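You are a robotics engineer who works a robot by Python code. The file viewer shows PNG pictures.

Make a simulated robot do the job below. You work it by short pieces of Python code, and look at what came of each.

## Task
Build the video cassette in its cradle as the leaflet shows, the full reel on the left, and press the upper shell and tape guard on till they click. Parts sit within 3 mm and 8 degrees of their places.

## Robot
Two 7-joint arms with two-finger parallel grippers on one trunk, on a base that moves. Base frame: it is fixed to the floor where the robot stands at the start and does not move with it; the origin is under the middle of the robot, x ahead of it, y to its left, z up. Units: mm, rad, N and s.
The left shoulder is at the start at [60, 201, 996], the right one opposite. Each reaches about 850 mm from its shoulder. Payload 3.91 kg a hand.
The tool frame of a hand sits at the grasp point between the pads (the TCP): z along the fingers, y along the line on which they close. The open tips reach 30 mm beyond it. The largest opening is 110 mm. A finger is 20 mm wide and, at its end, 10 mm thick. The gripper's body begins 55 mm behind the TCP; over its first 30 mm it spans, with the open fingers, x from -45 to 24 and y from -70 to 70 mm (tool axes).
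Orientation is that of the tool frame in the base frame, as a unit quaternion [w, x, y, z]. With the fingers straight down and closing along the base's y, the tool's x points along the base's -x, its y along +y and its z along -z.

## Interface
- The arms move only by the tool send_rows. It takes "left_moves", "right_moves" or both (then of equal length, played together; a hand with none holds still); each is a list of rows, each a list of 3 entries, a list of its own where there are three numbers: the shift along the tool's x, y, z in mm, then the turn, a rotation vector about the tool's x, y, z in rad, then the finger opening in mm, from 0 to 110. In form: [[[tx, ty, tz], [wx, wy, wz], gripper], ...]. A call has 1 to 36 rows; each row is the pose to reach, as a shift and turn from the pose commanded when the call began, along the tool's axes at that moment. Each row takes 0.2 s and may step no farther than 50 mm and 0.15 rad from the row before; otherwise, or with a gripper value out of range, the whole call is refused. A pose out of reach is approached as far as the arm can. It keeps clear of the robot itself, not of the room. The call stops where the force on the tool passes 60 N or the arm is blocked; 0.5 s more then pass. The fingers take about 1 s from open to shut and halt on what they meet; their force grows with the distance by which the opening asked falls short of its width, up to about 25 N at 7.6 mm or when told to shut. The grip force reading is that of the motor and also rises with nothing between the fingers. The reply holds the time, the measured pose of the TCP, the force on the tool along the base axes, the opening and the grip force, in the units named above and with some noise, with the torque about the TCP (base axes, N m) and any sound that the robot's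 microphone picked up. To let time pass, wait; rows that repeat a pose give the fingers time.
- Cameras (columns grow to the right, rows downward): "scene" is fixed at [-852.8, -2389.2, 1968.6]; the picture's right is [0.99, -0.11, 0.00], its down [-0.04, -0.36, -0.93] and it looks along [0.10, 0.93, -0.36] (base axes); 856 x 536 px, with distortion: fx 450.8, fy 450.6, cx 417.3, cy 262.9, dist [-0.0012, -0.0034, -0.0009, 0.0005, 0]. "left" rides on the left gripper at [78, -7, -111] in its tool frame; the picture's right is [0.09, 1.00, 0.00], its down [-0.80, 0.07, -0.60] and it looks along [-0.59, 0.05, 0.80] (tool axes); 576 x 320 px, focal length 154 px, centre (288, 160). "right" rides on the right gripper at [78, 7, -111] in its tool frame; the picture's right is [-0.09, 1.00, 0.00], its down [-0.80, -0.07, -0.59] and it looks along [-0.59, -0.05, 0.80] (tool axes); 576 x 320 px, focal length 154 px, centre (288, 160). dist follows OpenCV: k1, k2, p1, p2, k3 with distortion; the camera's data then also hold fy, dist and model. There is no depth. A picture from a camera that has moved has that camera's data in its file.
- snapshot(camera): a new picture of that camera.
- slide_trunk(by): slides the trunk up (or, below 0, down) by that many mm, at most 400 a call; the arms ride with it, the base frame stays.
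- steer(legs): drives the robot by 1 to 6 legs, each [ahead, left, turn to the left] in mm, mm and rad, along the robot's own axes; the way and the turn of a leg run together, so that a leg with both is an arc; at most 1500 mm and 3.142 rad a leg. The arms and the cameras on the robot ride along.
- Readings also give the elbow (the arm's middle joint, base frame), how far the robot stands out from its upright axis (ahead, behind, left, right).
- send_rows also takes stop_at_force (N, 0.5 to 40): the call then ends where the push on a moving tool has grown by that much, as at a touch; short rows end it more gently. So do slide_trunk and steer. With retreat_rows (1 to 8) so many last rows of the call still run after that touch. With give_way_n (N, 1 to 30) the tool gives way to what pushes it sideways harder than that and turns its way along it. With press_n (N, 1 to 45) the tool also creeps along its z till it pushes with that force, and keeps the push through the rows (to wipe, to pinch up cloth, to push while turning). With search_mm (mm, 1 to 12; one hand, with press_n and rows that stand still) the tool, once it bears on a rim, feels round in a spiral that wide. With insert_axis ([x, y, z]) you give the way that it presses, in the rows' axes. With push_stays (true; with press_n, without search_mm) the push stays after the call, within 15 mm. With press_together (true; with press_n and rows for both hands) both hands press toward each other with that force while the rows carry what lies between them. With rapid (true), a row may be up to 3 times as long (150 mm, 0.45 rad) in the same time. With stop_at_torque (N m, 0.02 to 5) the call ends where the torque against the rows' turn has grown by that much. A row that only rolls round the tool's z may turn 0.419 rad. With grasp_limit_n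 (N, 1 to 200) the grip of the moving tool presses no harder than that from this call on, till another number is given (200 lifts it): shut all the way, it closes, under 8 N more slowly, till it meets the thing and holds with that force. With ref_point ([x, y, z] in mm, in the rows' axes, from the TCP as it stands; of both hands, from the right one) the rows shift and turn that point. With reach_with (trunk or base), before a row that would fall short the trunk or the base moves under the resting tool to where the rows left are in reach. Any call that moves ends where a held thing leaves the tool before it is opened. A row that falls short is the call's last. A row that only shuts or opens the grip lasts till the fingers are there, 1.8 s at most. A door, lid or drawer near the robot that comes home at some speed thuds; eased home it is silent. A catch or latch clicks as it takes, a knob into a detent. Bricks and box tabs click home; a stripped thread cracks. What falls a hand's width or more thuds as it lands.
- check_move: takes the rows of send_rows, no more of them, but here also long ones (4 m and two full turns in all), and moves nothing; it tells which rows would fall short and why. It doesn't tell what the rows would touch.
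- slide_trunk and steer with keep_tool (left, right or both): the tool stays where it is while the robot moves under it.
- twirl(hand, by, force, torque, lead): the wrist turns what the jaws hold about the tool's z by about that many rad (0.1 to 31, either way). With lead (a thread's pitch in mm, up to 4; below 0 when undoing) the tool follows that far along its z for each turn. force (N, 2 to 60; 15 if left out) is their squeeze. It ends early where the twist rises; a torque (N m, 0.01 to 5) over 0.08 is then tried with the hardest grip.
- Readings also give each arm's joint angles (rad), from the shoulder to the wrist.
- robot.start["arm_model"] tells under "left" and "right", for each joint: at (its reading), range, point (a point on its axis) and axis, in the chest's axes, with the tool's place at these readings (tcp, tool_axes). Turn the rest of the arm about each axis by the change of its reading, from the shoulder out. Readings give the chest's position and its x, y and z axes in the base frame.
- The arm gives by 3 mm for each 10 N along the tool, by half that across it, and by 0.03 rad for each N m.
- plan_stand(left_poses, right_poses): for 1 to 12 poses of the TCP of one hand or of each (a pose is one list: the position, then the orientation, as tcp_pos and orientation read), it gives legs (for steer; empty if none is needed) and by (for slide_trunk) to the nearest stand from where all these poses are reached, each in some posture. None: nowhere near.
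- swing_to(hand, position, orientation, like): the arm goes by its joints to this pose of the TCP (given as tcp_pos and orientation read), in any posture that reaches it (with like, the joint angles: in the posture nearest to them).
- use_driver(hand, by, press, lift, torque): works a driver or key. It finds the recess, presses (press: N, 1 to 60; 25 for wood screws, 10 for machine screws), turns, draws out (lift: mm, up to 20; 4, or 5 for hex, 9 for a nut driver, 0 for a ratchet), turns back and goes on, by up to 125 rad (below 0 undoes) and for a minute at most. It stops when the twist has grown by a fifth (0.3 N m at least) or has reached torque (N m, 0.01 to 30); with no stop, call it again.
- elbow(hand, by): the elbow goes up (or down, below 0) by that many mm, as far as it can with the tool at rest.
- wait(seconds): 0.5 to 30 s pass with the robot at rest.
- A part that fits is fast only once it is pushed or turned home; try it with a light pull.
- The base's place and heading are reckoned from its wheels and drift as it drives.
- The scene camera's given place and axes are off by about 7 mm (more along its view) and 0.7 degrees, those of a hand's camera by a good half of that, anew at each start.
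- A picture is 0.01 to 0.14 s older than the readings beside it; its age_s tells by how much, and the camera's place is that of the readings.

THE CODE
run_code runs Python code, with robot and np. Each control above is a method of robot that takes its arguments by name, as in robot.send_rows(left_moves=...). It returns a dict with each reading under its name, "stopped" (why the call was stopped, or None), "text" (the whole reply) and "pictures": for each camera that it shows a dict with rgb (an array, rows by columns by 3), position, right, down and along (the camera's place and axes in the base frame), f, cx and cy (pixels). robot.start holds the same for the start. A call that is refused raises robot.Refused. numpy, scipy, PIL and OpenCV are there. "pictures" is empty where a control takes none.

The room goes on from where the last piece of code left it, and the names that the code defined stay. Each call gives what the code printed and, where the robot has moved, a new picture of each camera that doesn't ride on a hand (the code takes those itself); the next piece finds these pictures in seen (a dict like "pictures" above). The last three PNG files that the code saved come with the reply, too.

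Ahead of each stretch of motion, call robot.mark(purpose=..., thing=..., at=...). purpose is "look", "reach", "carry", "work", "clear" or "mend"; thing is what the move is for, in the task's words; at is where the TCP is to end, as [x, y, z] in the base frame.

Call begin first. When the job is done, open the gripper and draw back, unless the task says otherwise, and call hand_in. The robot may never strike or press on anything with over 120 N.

Request:
begin()

```text
The code runs in /workdir/runs/start0.
t: 0.0
left_tcp_pos: [377.4, -3.6, 1189.3]
left_orientation: [0.0, 0.001, 1.0, 0.001]
left_contact_force: [-0.4, -0.3, -0.3]
left_wrist_torque: [0.02, -0.02, 0.01]
left_gripper_width: 110.2
left_gripper_force: 0.0
left_joint angles: [-0.799, 0.44, 0.009, 1.131, -0.251, 1.82, 0.777]
left_elbow: [157.9, 207.8, 1318.1]
right_tcp_pos: [303.5, -374.1, 1141.9]
right_orientation: [0.0, 0.0, 1.0, 0.0]
right_contact_force: [-0.3, 0.7, -0.9]
right_wrist_torque: [-0.01, 0.0, 0.0]
right_gripper_width: 110.0
right_gripper_force: 0.1
right_joint angles: [-0.339, -0.202, -0.389, 1.569, -0.431, 1.726, -0.119]
right_elbow: [-3.5, -337.8, 1299.1]
trunk travel left (down, up): [-440.0, 150.0]
robot x, y, heading: [-1.3, -0.9, -0.001]
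stands out: [430.0, 287.0, 298.0, 444.0]
chest position: [1.1, -0.4, 995.8]
chest axes: [[1.0, 0.0, -0.0011], [0.0, 1.0, 0.0008], [0.0011, -0.0008, 1.0]]
at 0 s; pictures: scene
```

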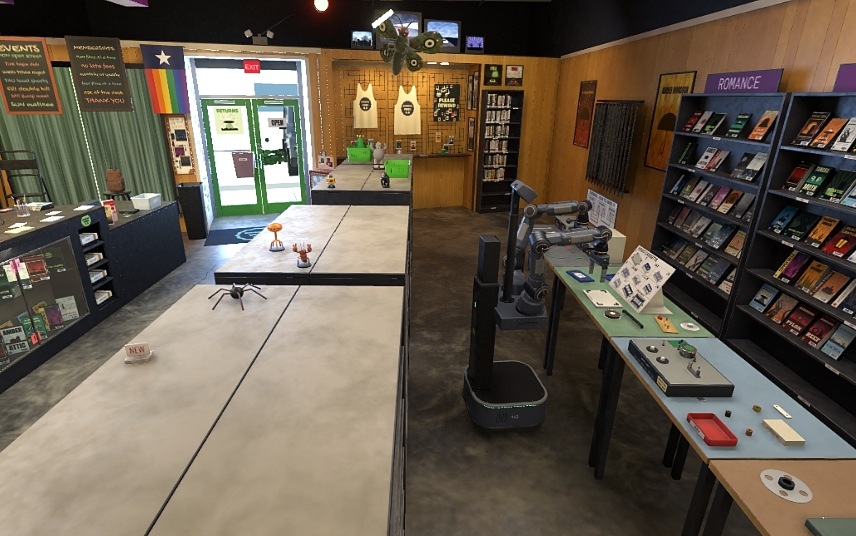

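```python
from PIL import Image
import cv2
def save(p,name,scale=1,crop=None):
    im=Image.fromarray(p['rgb'])
    if crop: im=im.crop(crop)
    if scale!=1: im=im.resize((int(im.width*scale),int(im.height*scale)),Image.LANCZOS)
    im.save(name)
print(robot.start.keys())
S={}
for c in ['scene','left','right']:
    r=robot.snapshot(camera=c)
    S[c]=r['pictures'][c]
    print({k:v for k,v in S[c].items() if k!='rgb'})
save(S['scene'],'s.png',4,(520,170,780,400))
save(S['left'],'l.png',2.5)
save(S['right'],'r.png',2.5)
print(robot.start['arm_model'])
```

```text
dict_keys(['stopped', 'text', 't', 'left_tcp_pos', 'left_orientation', 'left_contact_force', 'left_wrist_torque', 'left_gripper_width', 'left_gripper_force', 'left_joint angles', 'left_elbow', 'right_tcp_pos', 'right_orientation', 'right_contact_force', 'right_wrist_torque', 'right_gripper_width', 'right_gripper_force', 'right_joint angles', 'right_elbow', 'trunk travel left (down, up)', 'robot x, y, heading', 'stands out', 'chest position', 'chest axes', 'pictures', 'arm_model'])
{'position': array([ -852.8, -2389.2,  1968.6]), 'right': array([ 0.9941, -0.1082,  0.    ]), 'down': array([-0.0387, -0.3559, -0.9337]), 'along': array([ 0.101 ,  0.9282, -0.358 ]), 'f': 450.8, 'cx': 417.3, 'cy': 262.9, 'fy': 450.6, 'dist': array([-0.0012, -0.0034, -0.0009,  0.0005,  0.    ]), 'model': 'radial', 'age_s': 0.091}
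{'position': array([ 297.9,  -10.7, 1301.5]), 'right': array([-8.770e-02,  9.961e-01, -6.000e-04]), 'down': array([0.8012, 0.0708, 0.5942]), 'along': array([ 0.5919,  0.0517, -0.8043]), 'f': 154.5, 'cx': 288.0, 'cy': 160.0, 'age_s': 0.118}
{'position': array([ 223.6, -367.2, 1252.9]), 'right': array([8.910e-02, 9.961e-01, 9.000e-04]), 'down': array([ 0.8009, -0.0721,  0.5945]), 'along': array([ 0.5922, -0.0523, -0.8041]), 'f': 154.5, 'cx': 288.0, 'cy': 160.0, 'age_s': 0.119}
{'left': {'at': [-0.79954, 0.4407, 0.0089, 1.1308, -0.25098, 1.82055, 0.77632], 'range': [[-2.25147, 2.25147], [-1.46608, 2.05949], [-2.56563, 2.56563], [0.03491, 2.6529], [-2.86234, 2.86234], [-2.00713, 2.00713], [-3.00197, 3.00197]], 'point': [[59.1, 146.9, -151.0], [58.9, 202.2, 0.1], [89.0, 204.6, 96.9], [159.1, 210.2, 322.8], [228.1, 142.5, 347.7], [374.7, -1.5, 400.4], [374.8, -1.6, 330.4]], 'axis': [[-0.001, 0.3437, 0.9391], [0.7172, 0.6546, -0.2388], [-0.2963, -0.0237, -0.9548], [0.7228, 0.6479, -0.2404], [-0.6911, 0.6787, -0.2485], [0.7007, 0.7135, 0.0002], [-0.0011, 0.0009, 1.0]], 'slides': [False, False, False, False, False, False, False], 'tcp': [375.0, -1.7, 195.4], 'tool_axes': [[-1.0, 0.0, -0.0011], [0.0, 1.0, -0.0008], [0.0011, -0.0009, -1.0]]}, 'right': {'at': [-0.3379, -0.20211, -0.38921, 1.5694, -0.43162, 1.72648, -0.11938], 'range': [[-2.25147, 2.25147], [-1.46608, 2.05949], [-2.56563, 2.56563], [0.03491, 2.6529], [-2.86234, 2.86234], [-2.00713, 2.00713], [-3.00197, 3.00197]], 'point': [[59.1, -145.5, -150.8], [58.9, -200.6, 0.5], [39.7, -240.9, 91.5], [-5.4, -335.0, 303.8], [92.5, -346.8, 319.5], [300.6, -371.8, 352.9], [300.7, -371.9, 282.9]], 'axis': [[0.001, 0.3421, -0.9397], [-0.3318, 0.8865, 0.3224], [-0.1903, -0.3977, 0.8976], [0.0436, 0.91, 0.4124], [0.9805, -0.1182, 0.1571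], [0.1198, 0.9928, -0.0008], [0.0021, -0.001, -1.0]], 'slides': [False, False, False, False, False, False, False], 'tcp': [301.0, -372.1, 147.9], 'tool_axes': [[-1.0, 0.0007, -0.0021], [0.0007, 1.0, -0.001], [0.0021, -0.001, -1.0]]}}
at 0 s; pictures: s.png, l.png, r.png
```

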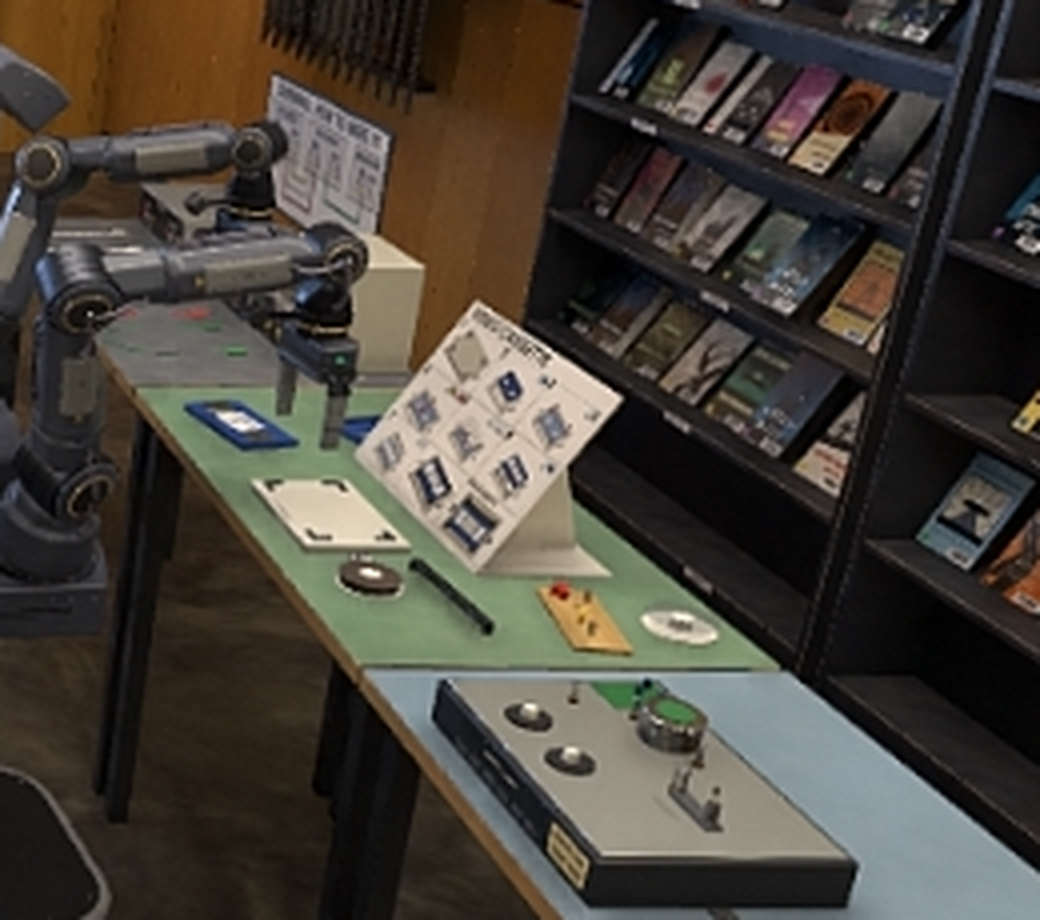

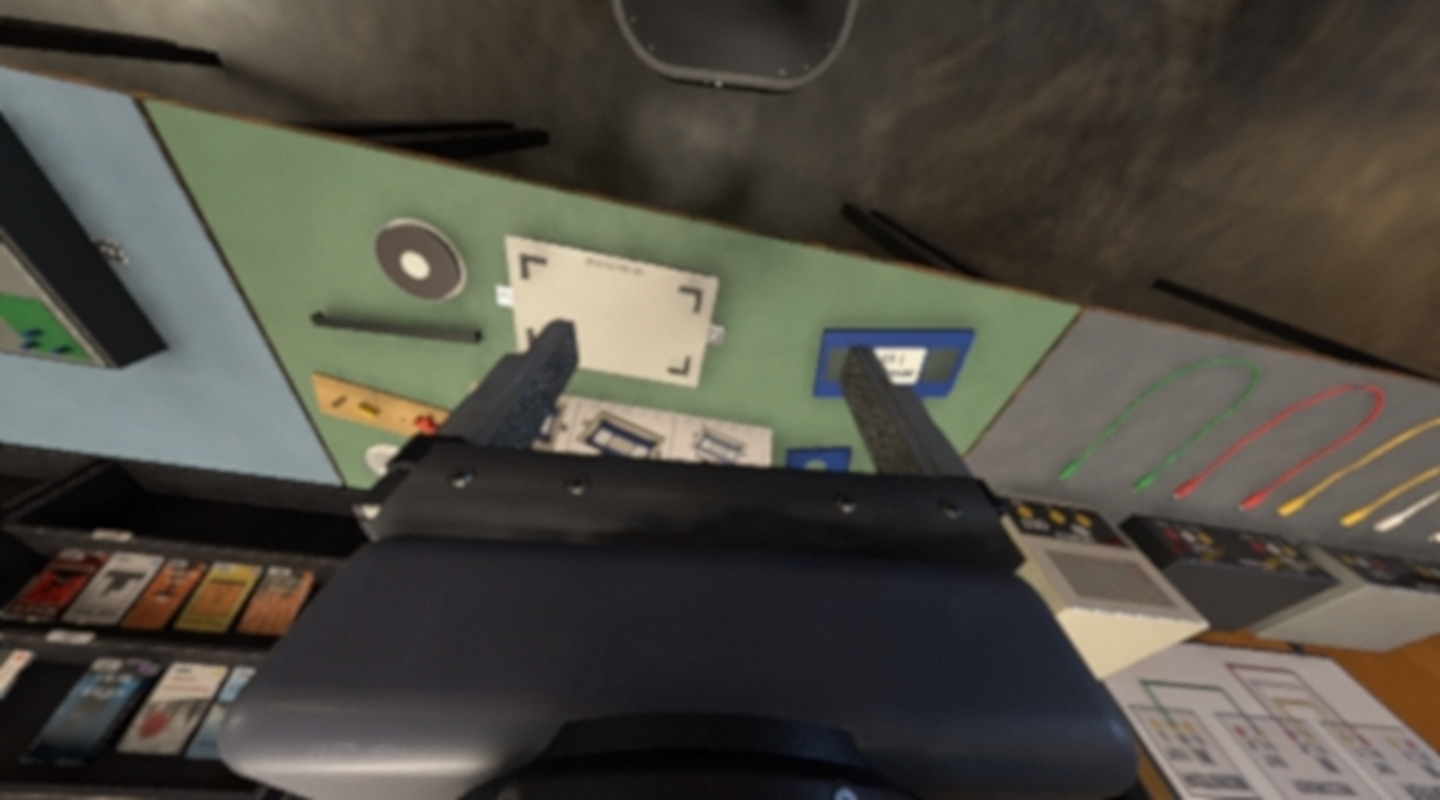

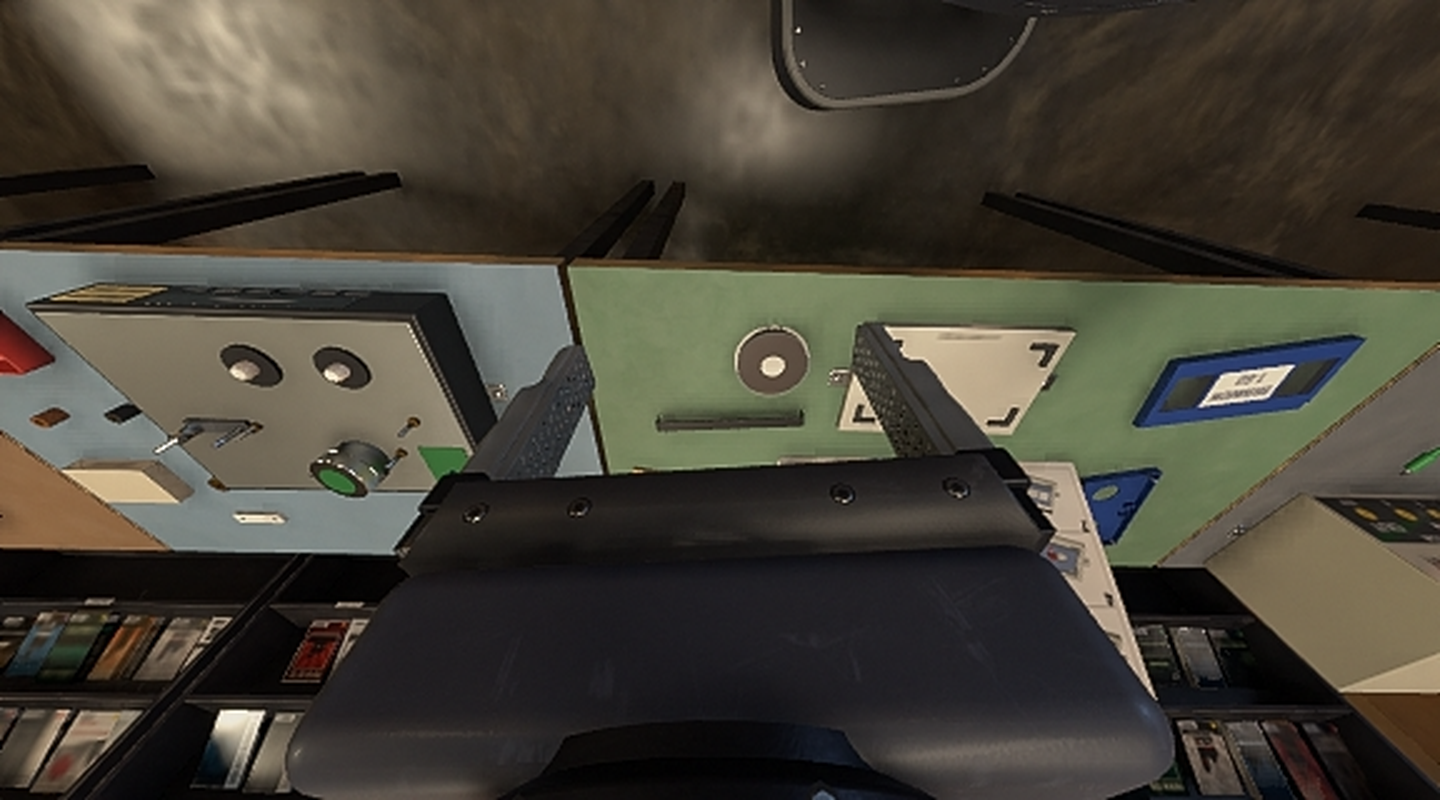

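```python
from scipy.spatial.transform import Rotation as Rot
def ray(p,u,v):
    d=p['along']+p['right']*(u-p['cx'])/p['f']+p['down']*(v-p['cy'])/p.get('fy',p['f'])
    return np.array(p['position'],float),d/np.linalg.norm(d)
def onz(p,u,v,z):
    o,d=ray(p,u,v); return o+d*(z-o[2])/d[2]
def proj(p,X):
    X=np.asarray(X,float)-p['position']
    z=X@p['along']
    return np.stack([p['cx']+p['f']*(X@p['right'])/z,p['cy']+p.get('fy',p['f'])*(X@p['down'])/z],-1)
def tri(obs):
    A=np.zeros((3,3));b=np.zeros(3)
    for p,u,v in obs:
        o,d=ray(p,u,v);M=np.eye(3)-np.outer(d,d);A+=M;b+=M@o
    X=np.linalg.solve(A,b)
    return X,[np.round(proj(p,X)-[u,v],1) for p,u,v in obs]
L,R,Sc=S['left'],S['right'],S['scene']
for l,r in [((507,236),(868,324)),((718,277),(1076,329)),((697,386),(1010,435)),((415,265),(772,366)),((140,98),(566,264)),((824,330),(1168,361)),((974,330),(1363,337))]:
    print(tri([(L,l[0]/2.5,l[1]/2.5),(R,r[0]/2.5,r[1]/2.5)]))
save(Sc,'s.png',10,(600,235,690,320))
```

```text
(array([ 418.93322039, -225.01414397,  871.57499969]), [array([ 0.1, -0.4]), array([-0.1,  0.4])])
(array([ 4.43630527e+02, -3.19350205e-01,  8.72036091e+02]), [array([ 0., -0.]), array([0., 0.])])
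(array([595.25637138, -16.24923067, 870.86352673]), [array([-0.1,  0.3]), array([ 0.1, -0.3])])
(array([ 457.34282748, -328.63245426,  878.05181088]), [array([ 0., -0.]), array([-0.,  0.])])
(array([ 330.84841115, -531.71592078,  860.41274657]), [array([-0. , -0.5]), array([-0. ,  0.4])])
(array([502.85334404, 137.78886532, 860.31380312]), [array([-0. ,  0.1]), array([ 0.1, -0.1])])
(array([480.47910864, 314.63065376, 873.7288237 ]), [array([-0.,  0.]), array([ 0.1, -0. ])])
at 0 s; pictures: s.png
```

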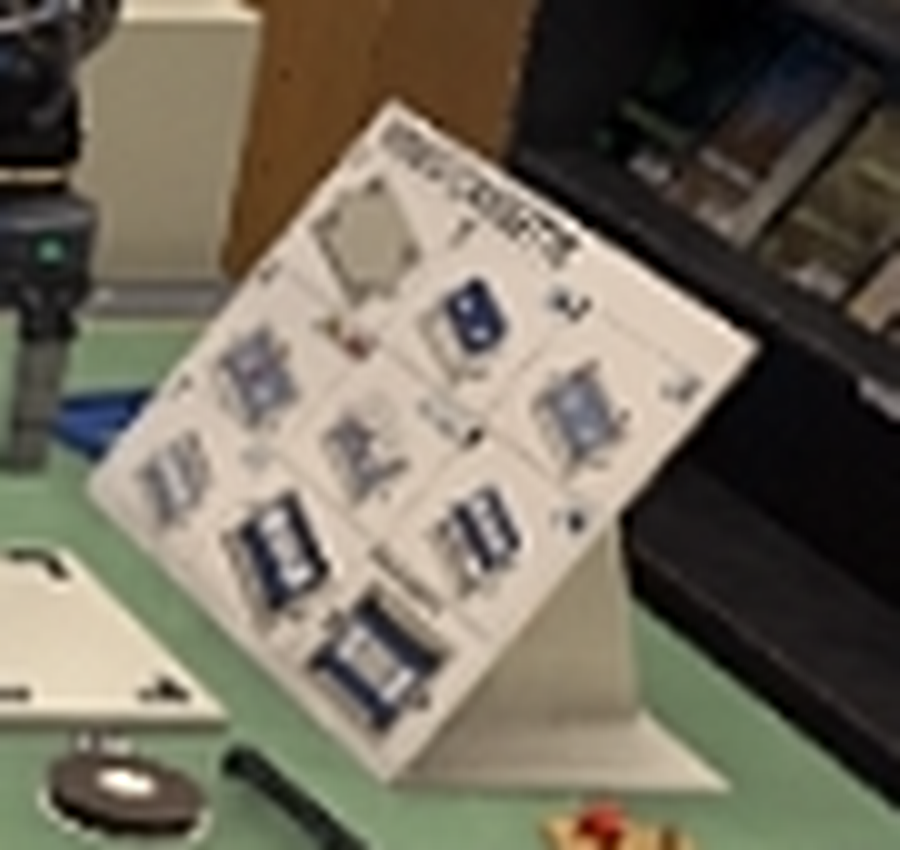

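```python
print('scene check',proj(Sc,[418.9,-225,871.5]),proj(Sc,[443.6,0,872]),proj(Sc,[595,-16,871]))
for n,(u,v) in dict(BR=(638.7,313.3),BL=(608.5,283.5),tray_a=(520+538/4,170+588/4),tray_b=(520+632/4,170+652/4),empty=(520+680/4,170+624/4),full=(520+370/4,170+575/4),cr=(520+303/4,170+546/4),cl=(520+252/4,170+479/4),corner=(520+780/4,170+668/4),foot=(672.8,313.5)).items():
    print(n,onz(Sc,u,v,865))
print(onz(L,773/2.5,428/2.5,862),onz(R,1075/2.5,463/2.5,862),onz(R,780/2.5,459/2.5,862))
def ortho(p,z,x0,x1,y0,y1,s=1.0):
    # view: up=+x, left=+y
    xs=np.arange(x1,x0,-1/s);ys=np.arange(y1,y0,-1/s)
    X,Y=np.meshgrid(xs,ys,indexing='ij')
    uv=proj(p,np.stack([X,Y,np.full_like(X,z)],-1)).astype(np.float32)
    return cv2.remap(p['rgb'],uv[...,0]-0.5,uv[...,1]-0.5,cv2.INTER_CUBIC)
Image.fromarray(np.vstack([ortho(L,865,300,950,-650,500),ortho(R,865,300,950,-650,500)])).save('o.png')
Image.fromarray(ortho(Sc,865,300,1000,-650,500)).save('o2.png')
```

```text
scene check [600.83170138 299.39460533] [586.72813313 283.18613984] [611.70782105 283.30659434]
BR [ 543.06341367 -395.87296818  865.        ]
BL [581.80205079  -3.89077876 865.        ]
tray_a [ 601.34661498 -444.14522389  865.        ]
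tray_b [ 616.17685465 -612.36525732  865.        ]
empty [ 720.8816744  -553.65273047  865.        ]
full [ 402.55763611 -385.75355028  865.        ]
cr [ 355.23399175 -294.63178855  865.        ]
cl [385.42275884 -75.41490308 865.        ]
corner [ 767.65973822 -667.13007976  865.        ]
foot [ 721.06936052 -417.54944416  865.        ]
[666.18414392 101.0149588  862.        ] [668.96856842 104.02868416 862.        ] [ 622.84753066 -317.08944946  862.        ]
at 0 s; pictures: o.png, o2.png
```

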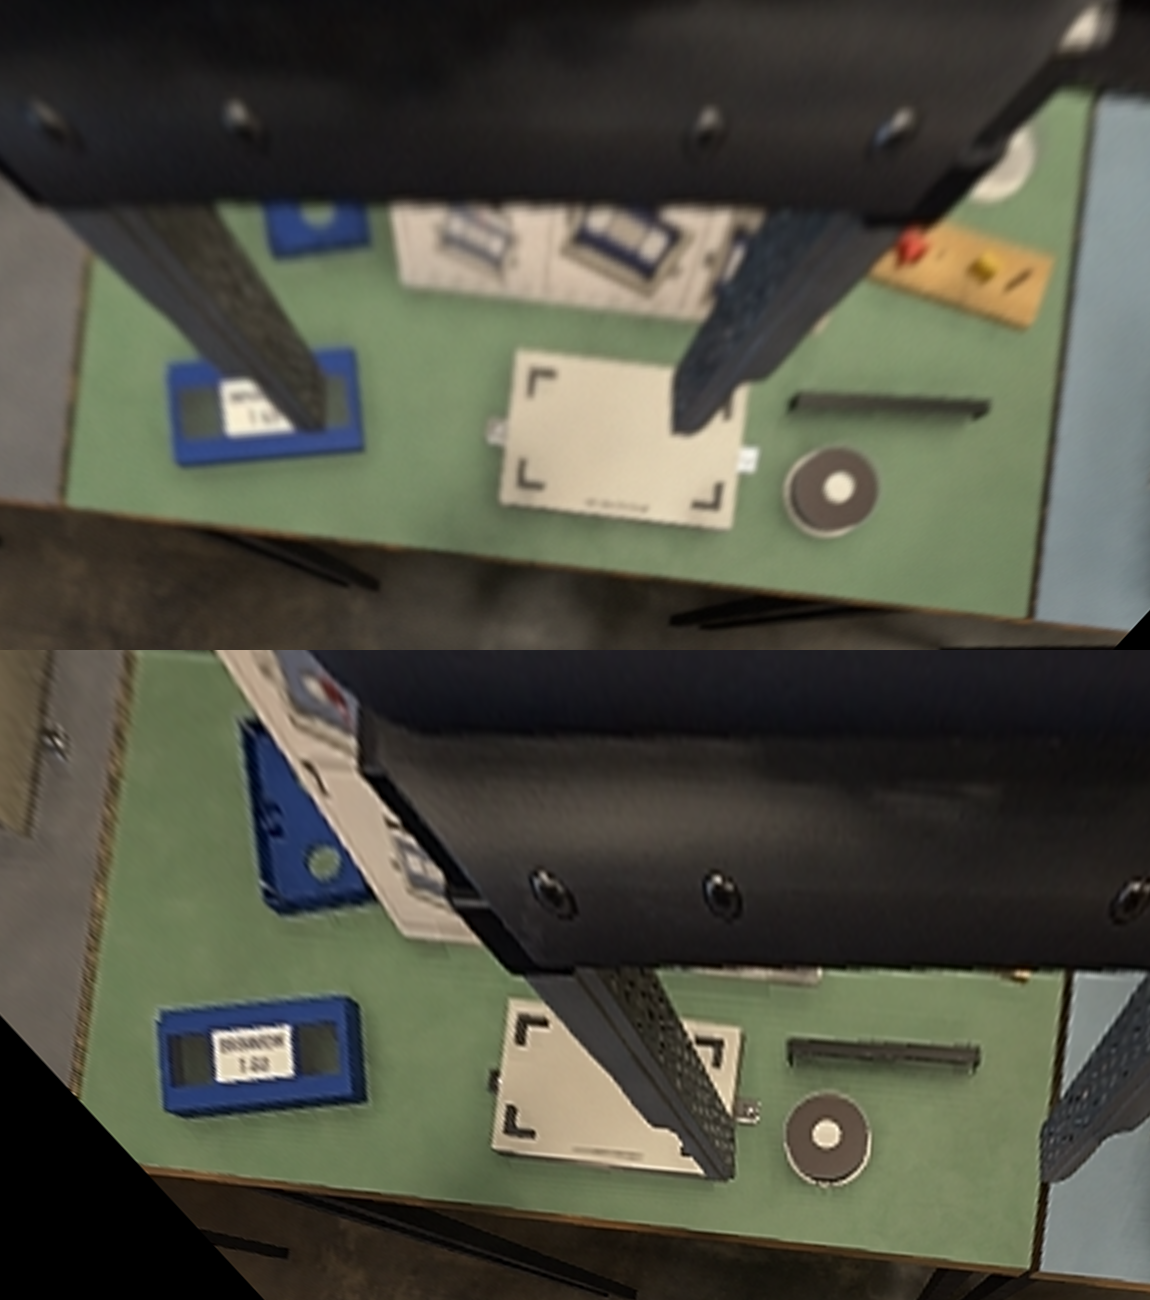

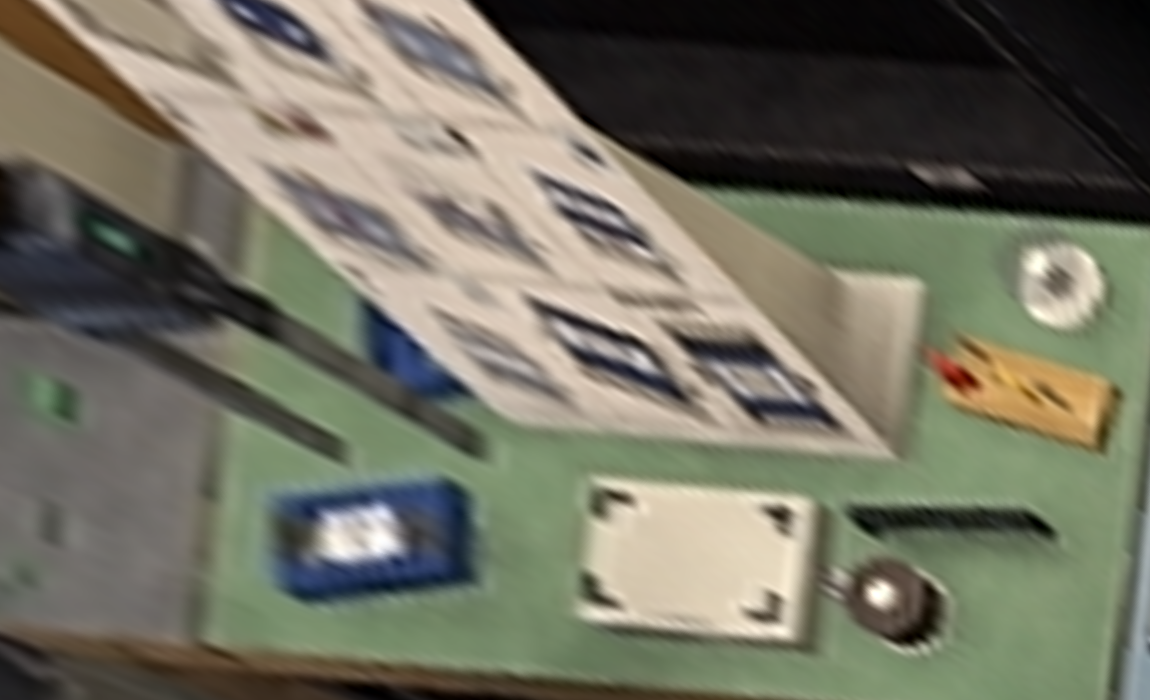

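```python
from scipy.optimize import least_squares
pts=np.array([[418.9,-225,871.5],[443.6,0,872],[595,-16,871],[330.8,-531.7,860],[668,103,862],[623,-317,862],[480.5,314.6,874]])
uv=np.array([(303,546),(252,479),(349,479),(361,669),(475,573),(354,454),(184,404)])/4+[520,170]
def adj(p,w):
    Q=Rot.from_rotvec(w).as_matrix();q=dict(p)
    for k in('right','down','along'):q[k]=Q@p[k]
    return q
idx=[0,1,2,3,5,6]
res=least_squares(lambda w:(proj(adj(Sc,w),pts[idx])-uv[idx]).ravel(),np.zeros(3))
print(res.x,res.fun)
Wsc=res.x;Sc2=adj(Sc,Wsc)
print(proj(Sc2,pts[4]),uv[4])
BL=np.array([668,103,862.]);BR=np.array([623,-317,862.])
ey=(BL-BR)/np.linalg.norm(BL-BR);ex=np.array([ey[1],-ey[0],0]);print(ex,np.degrees(np.arctan2(ex[1],ex[0])))
def f(a):
    off=ex*a[0]+np.array([0,0,a[1]])
    return np.r_[proj(Sc2,BL+off)-[639.3,245],proj(Sc2,BR+off)-[676.2,269.5]]
r=least_squares(f,[200,300]);print(r.x,r.fun,np.hypot(*r.x),np.degrees(np.arctan2(r.x[1],r.x[0])))
for n,(u,v) in dict(tray_a=(520+538/4,170+588/4),tray_b=(520+632/4,170+652/4),empty=(520+680/4,170+624/4),full=(520+370/4,170+575/4),corner=(520+780/4,170+668/4),foot=(672.8,313.5)).items():
    print(n,onz(Sc2,u,v,865))
```

```text
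[ 0.09336529  0.14603488 -0.0935774 ] [ -3.64150035  -4.5901324   -7.78302797  -1.21461091  -8.00927529
  -5.50592966   0.29527468  -8.55170403  26.76644193  17.60018555
 -10.09269988   1.75036656]
[598.99923007 277.55910965] [638.75 313.25]
[ 0.99430915 -0.10653312  0.        ] -6.115503566285407
[249.9357642  153.22404179] [-3.20629844  2.98354057  2.76837305 -2.51477781] 293.1646179329634 31.510533007820655
tray_a [ 574.80220872 -533.04253874  865.        ]
tray_b [ 552.09107947 -720.5765828   865.        ]
empty [ 642.59486213 -689.16093239  865.        ]
full [ 429.59522835 -399.48498166  865.        ]
corner [ 653.86812247 -822.12207901  865.        ]
foot [ 670.90926223 -542.8085769   865.        ]
at 0 s; pictures: none, as the robot has not moved
```

```python
uv[[4,5]]=uv[[5,4]]
idx=list(range(7))
res=least_squares(lambda w:(proj(adj(Sc,w),pts[idx])-uv[idx]).ravel(),np.zeros(3))
print(res.x,res.fun.round(1))
Wsc=res.x;Sc2=adj(Sc,Wsc)
r=least_squares(f,[200,300]);print(r.x,r.fun,np.hypot(*r.x),np.degrees(np.arctan2(r.x[1],r.x[0])))
for n,(u,v) in dict(tray_a=(520+538/4,170+588/4),tray_b=(520+632/4,170+652/4),empty=(520+680/4,170+624/4),full=(520+370/4,170+575/4),corner=(520+780/4,170+668/4),foot=(672.8,313.5)).items():
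    print(n,onz(Sc2,u,v,865))
```

```text
[ 0.01554294 -0.00437746 -0.00847837] [ 0.7 -0.1 -0.7  0.5 -0.1  0.6 -0.9 -1.4 -0.2  0.2  0.9  0.1  0.2  0.2]
[151.75360845 258.13183938] [-0.38802287  0.07045051  0.33302041 -0.05135696] 299.43480789389235 59.5490759522089
tray_a [ 673.33039113 -372.67427196  865.        ]
tray_b [ 683.5233295 -551.1801075  865.       ]
empty [ 794.17794671 -489.09810955  865.        ]
full [ 468.29049976 -310.4339092   865.        ]
corner [ 839.04063453 -609.34543419  865.        ]
foot [ 798.83541023 -344.44020582  865.        ]
at 0 s; pictures: none, as the robot has not moved
```

```python
from scipy.spatial.transform import Slerp
from scipy.interpolate import PchipInterpolator
ST={'r':robot.start}
def q2R(q): return Rot.from_quat([q[1],q[2],q[3],q[0]])
def R2q(R):
    q=R.as_quat();return [q[3],q[0],q[1],q[2]]
def state():
    r=robot.snapshot(camera='right');return r
print([k for k in state().keys()])
def pose(h,r=None):
    r=r or ST['r'];return np.array(r[h+'_tcp_pos'],float),q2R(r[h+'_orientation'])
def axes(z,y):
    z=np.array(z,float);z/=np.linalg.norm(z);y=np.array(y,float);y-=z*(y@z);y/=np.linalg.norm(y)
    return Rot.from_matrix(np.c_[np.cross(y,z),y,z])
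def down(yaw_deg,pitch_deg=0):
    # yaw 0: closing along base y, camera on robot side; pitch>0: fingers lean forward
    return Rot.from_euler('z',yaw_deg,degrees=True)*Rot.from_euler('y',-pitch_deg,degrees=True)*Rot.from_euler('y',180,degrees=True)
def plan(p0,R0,g0,wps,v=42,w=0.125,blend=True,ease=True):
    """wps: list of (pos,Rot,grip); returns list of absolute samples"""
    P=[np.array(p0,float)];Rs=[R0];G=[g0]
    for p,R_,g in wps:
        P.append(P[-1] if p is None else np.array(p,float));Rs.append(Rs[-1] if R_ is None else R_);G.append(G[-1] if g is None else g)
    d=[max(np.linalg.norm(P[i+1]-P[i])/v,(Rs[i].inv()*Rs[i+1]).magnitude()/w,1e-3) for i in range(len(P)-1)]
    s=np.r_[0,np.cumsum(d)];T=s[-1]
    P=np.array(P);sl=Slerp(s,Rot.concatenate(Rs))
    n=int(np.ceil(T+(1.5 if ease else 0)));n=max(n,1)
    wts=np.ones(n)
    if ease and n>=3: wts[0]=.55;wts[-1]=.35
    if ease and n>=5: wts[-2]=.75
    ts=np.minimum(np.cumsum(wts)/wts.sum()*T,T)
    def lin(t): return np.array([np.interp(t,s,P[:,k]) for k in range(3)])
    out=[]
    for t in ts:
        b=min(0.6,t,T-t) if blend else 0
        p=np.mean([lin(t+x*b) for x in np.linspace(-1,1,7)],0)
        out.append((p,sl(t),float(np.interp(t,s,G))))
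    return out
def torows(p0,R0,smp):
    return [[R0.inv().apply(p-p0).round(3).tolist(),(R0.inv()*R_).as_rotvec().round(5).tolist(),round(g,2)] for p,R_,g in smp]
GR={'left':110.,'right':110.}
def show(r,hs=('left','right')):
    for h in hs:
        p,R_=pose(h,r);M=R_.as_matrix()
        print(h,p,'z',M[:,2].round(3),'yaw',round(np.degrees(np.arctan2(-M[0,1],M[1,1])),2),'F',r[h+'_contact_force'],'T',r[h+'_wrist_torque'],'w',r[h+'_gripper_width'],'gf',r[h+'_gripper_force'])
    print('t',r['t'],'stopped',r['stopped'],[l for l in r['text'].split('\n') if not l.startswith(('left_','right_','chest','t:','stands','robot x','trunk travel'))])
def check(h,wps):
    p0,R0=pose(h);smp=plan(p0,R0,GR[h],wps)
    if len(smp)>36: smp=smp[::-1][::2][::-1]
    print(len(smp),robot.check_move(**{h+'_moves':torows(p0,R0,smp)})['text'])
def go(h,wps,v=42,w=0.125,blend=True,ease=True,hold=0,**kw):
    p0,R0=pose(h);smp=plan(p0,R0,GR[h],wps,v,w,blend,ease);smp+= [smp[-1]]*hold
    while smp:
        part,smp=smp[:36],smp[36:]
        p0,R0=pose(h)
        r=robot.send_rows(**{h+'_moves':torows(p0,R0,part)},**kw);ST['r']=r;GR[h]=part[-1][2]
        if r['stopped']:break
    show(r,(h,));return r
def snap(c,n=4):
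    ps=[robot.snapshot(camera=c)['pictures'][c] for _ in range(n)]
    p=dict(ps[-1]);p['rgb']=np.clip(np.mean([x['rgb'].astype(float) for x in ps],0)+.5,0,255).astype(np.uint8)
    for k in('position','right','down','along'):p[k]=np.mean([x[k] for x in ps],0)
    return p
up=ex*0.5+np.array([0,0,0.866]);nL=-ex*0.866+np.array([0,0,.5]);B0=(BL+BR)/2
RL=axes(-nL,ey)
def leafpose(s,d,t=0):
    cam=B0+up*s+nL*d+ey*t
    return cam-RL.apply([78,7,-111])
for s_,d_ in[(60,260),(195,175),(25,175)]:print(leafpose(s_,d_))
check('right',[(leafpose(60,260,-60),RL,110),(leafpose(195,175),RL,110),(leafpose(25,175),RL,110)])
```

```text
['stopped', 'text', 'taken', 'pictures']
[ 585.06486834 -107.56487124 1056.00826506]
[ 725.37183305 -122.59776032 1130.41826506]
[ 640.85555497 -113.54244481  983.19826506]
19 every row is in reach
at 0 s; pictures: scene
```

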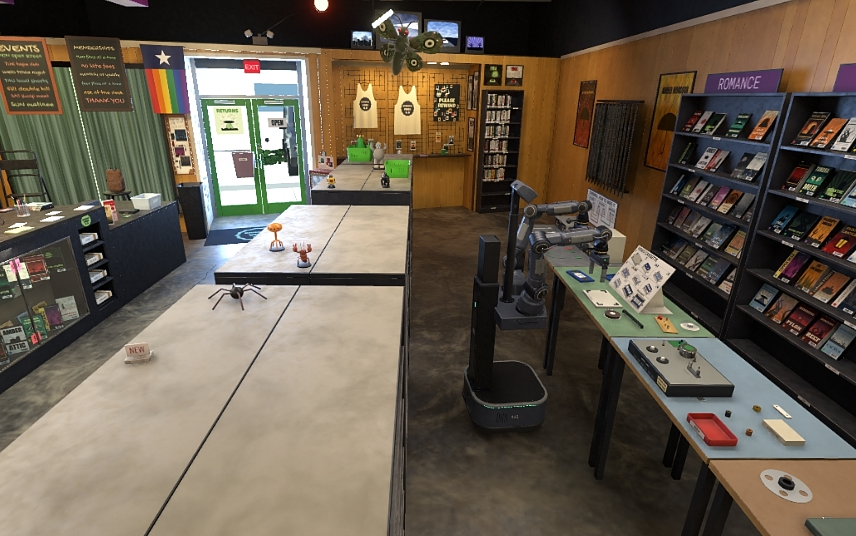

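```python
save(Sc,'s.png',5,(450,170,660,440))
def ony(p,u,v,y):
    o,d=ray(p,u,v); return o+d*(y-o[1])/d[1]
for u,v,y in[(548,318,-150),(547,329,-150),(498,320,-150),(547,400,-200)]:print(ony(Sc2,u,v,y))
q=R2q(down(0))
print(robot.plan_stand(left_poses=[[790,190,890]+q,[507,-120,900]+q,[540,235,900]+R2q(down(-90))],right_poses=[[794,-489,890]+q,[507,-120,900]+q,[460,-328,890]+q])['text'])
```

```text
[ 175.78119582 -150.          774.39675151]
[ 177.32480331 -150.          702.57369654]
[-122.1254285 -150.         778.6111559]
[ 206.07075475 -200.          239.90009892]
legs: [[300.0, -75.0, 0.0]]
by: -100.0
at 0 s; pictures: scene, s.png
```

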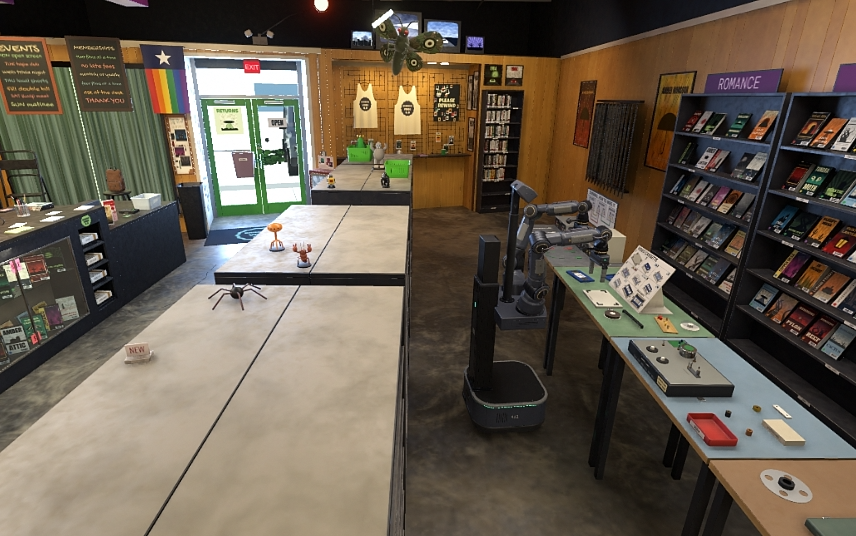

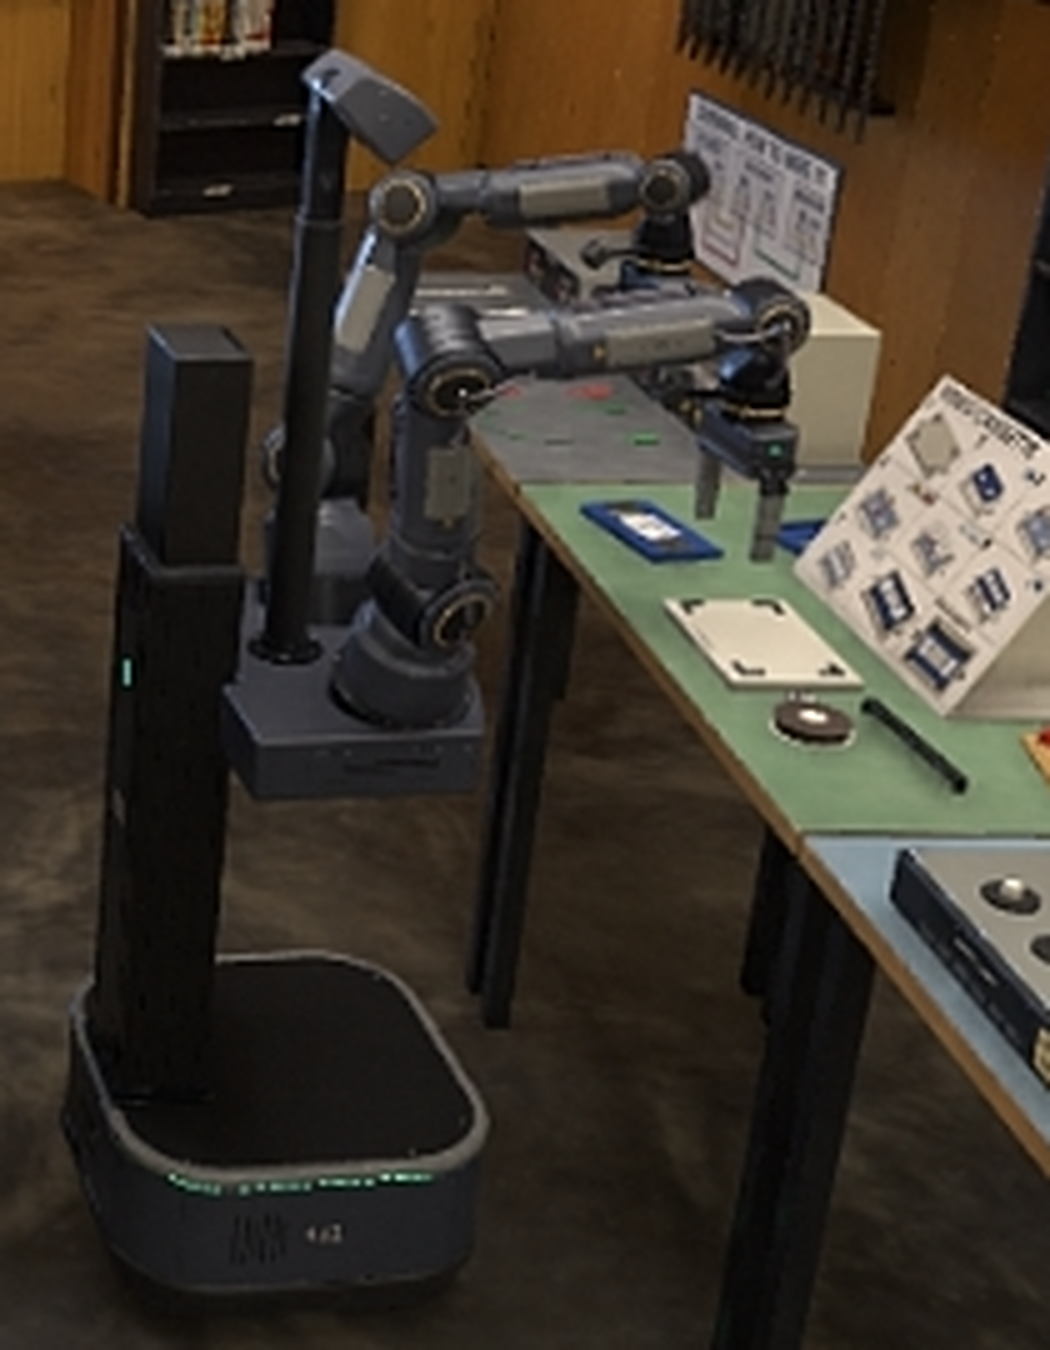

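```python
def go2(wl,wr,v=42,w=0.125,delay=(0,0),dry=False,**kw):
    sm={}
    for h,wps,dl in(('left',wl,delay[0]),('right',wr,delay[1])):
        p0,R0=pose(h);sm[h]=[(p0,R0,GR[h])]*dl+plan(p0,R0,GR[h],wps,v,w)
    n=max(len(s) for s in sm.values())
    for h in sm: sm[h]+=[sm[h][-1]]*(n-len(sm[h]))
    assert n<=36,n
    a={h+'_moves':torows(*pose(h),sm[h]) for h in sm}
    if dry: print(n,robot.check_move(**a)['text']);return
    r=robot.send_rows(**a,**kw);ST['r']=r
    for h in sm:GR[h]=sm[h][-1][2]
    show(r);return r
wl=[([560,270,1110],down(0,15),110)];wr=[(leafpose(120,250,-40),RL,110)]
go2(wl,wr,dry=True)
robot.mark(purpose='look',thing='leaflet',at=wr[-1][0].tolist())
go2(wl,wr)
R1=snap('right');L1=snap('left')
def saver(p,name,scale=2.5,crop=None):
    im=Image.fromarray(p['rgb'])
    if crop: im=im.crop(crop)
    im.resize((int(im.width*scale),int(im.height*scale)),Image.LANCZOS).rotate(180).save(name)
saver(R1,'r.png',3);saver(L1,'l.png')
```

```text
11 every row is in reach
left [ 558.5  271.  1108.6] z [ 0.26  -0.002 -0.966] yaw -0.02 F [-0.4, 0.0, 0.1] T [-0.02, -0.01, -0.02] w 110.2 gf 0.1
right [ 617.9 -152.6 1103.8] z [ 0.861 -0.093 -0.5  ] yaw -6.07 F [0.4, 1.0, -0.2] T [0.0, 0.04, -0.03] w 110.0 gf 0.1
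t 3.5 stopped None ["left joints allow a turn about the tool's z of: [3.142, -3.142]", "right joints allow a turn about the tool's z of: [3.665, -4.363]"]
at 3 s; pictures: scene, r.png, l.png
```

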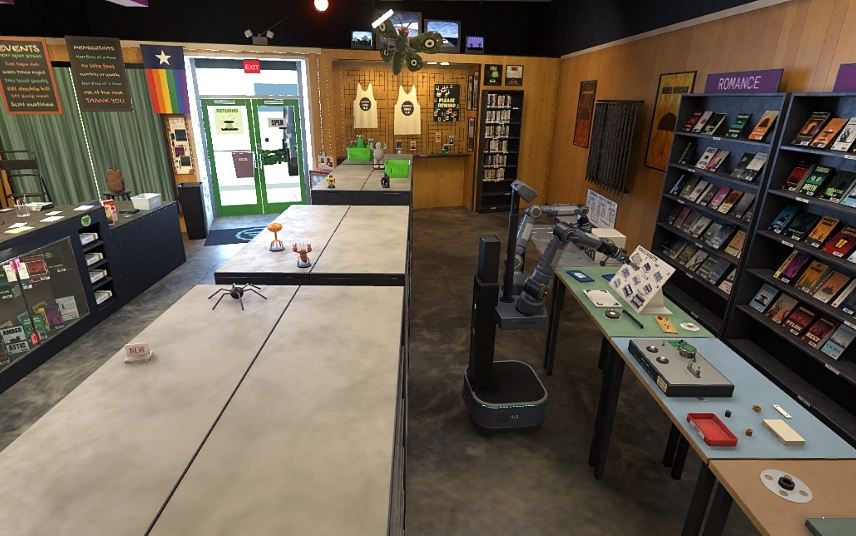

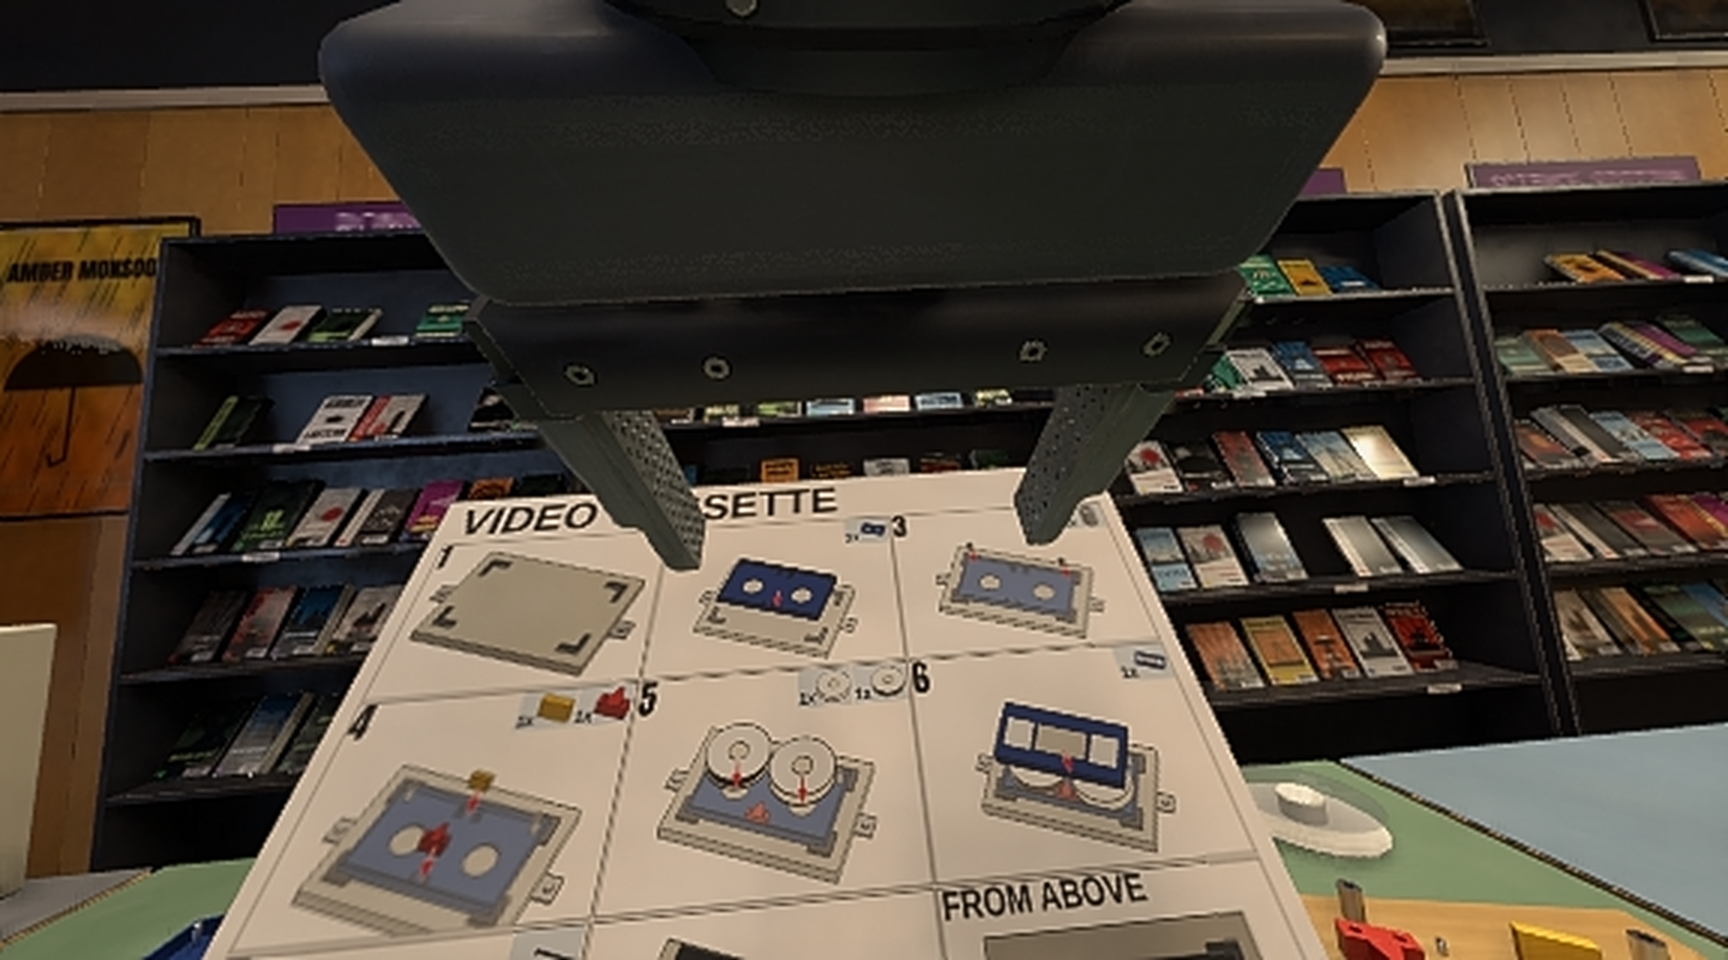

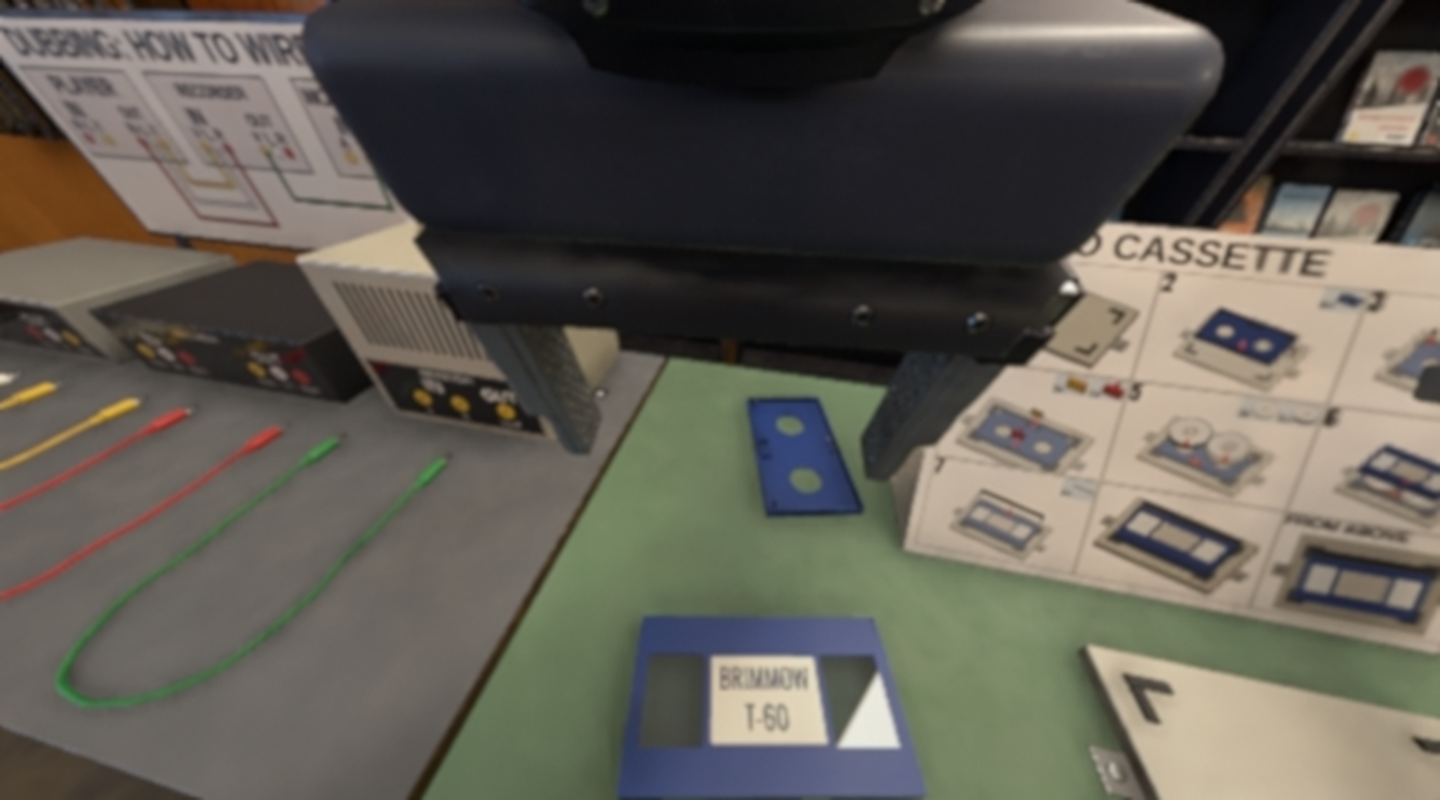

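```python
def rect(p,O,a,b,a0,a1,b0,b1,s,interp=cv2.INTER_LANCZOS4):
    A,B=np.meshgrid(np.arange(a0,a1,1/s),np.arange(b1,b0,-1/s))
    X=O+A[...,None]*a+B[...,None]*b
    uv=proj(p,X).astype(np.float32)
    return cv2.remap(p['rgb'],uv[...,0]-.5,uv[...,1]-.5,interp)
Image.fromarray(rect(R1,B0,-ey,up,-220,220,60,305,4)).save('a.png')
print(tri([(R1,576-893/3,320-511/3),(L1,576-1369/2.5,320-291/2.5)]),tri([(R1,576-934/3,320-885/3),(L1,576-1284/2.5,320-510/2.5)]),tri([(R1,576-641/3,320-679/3),(L1,576-1131/2.5,320-381/2.5)]))
for X in[tri([(R1,576-893/3,320-511/3),(L1,576-1369/2.5,320-291/2.5)])[0],tri([(R1,576-934/3,320-885/3),(L1,576-1284/2.5,320-510/2.5)])[0],tri([(R1,576-641/3,320-679/3),(L1,576-1131/2.5,320-381/2.5)])[0]]:print((X-B0)@nL,(X-B0)@up,(X-B0)@ey)
```

```text
(array([ 764.15287134, -190.30694978, 1099.6174594 ]), [array([ 0.5, -2. ]), array([-3. ,  1.8])]) (array([ 680.33192673, -177.88999409,  947.89256706]), [array([-0.1, -1.5]), array([-0.2,  0.6])]) (array([ 736.39726647,  -50.63051695, 1025.23232335]), [array([ 0.5, -1.7]), array([-0.7,  1.1])])
8.95439049100139 269.2030126879321 -70.19240174141349
6.413349470277645 95.4758811216921 -66.77581608467396
8.547613444368139 183.5465755295802 65.7322627203289
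at 3 s; pictures: a.png
```

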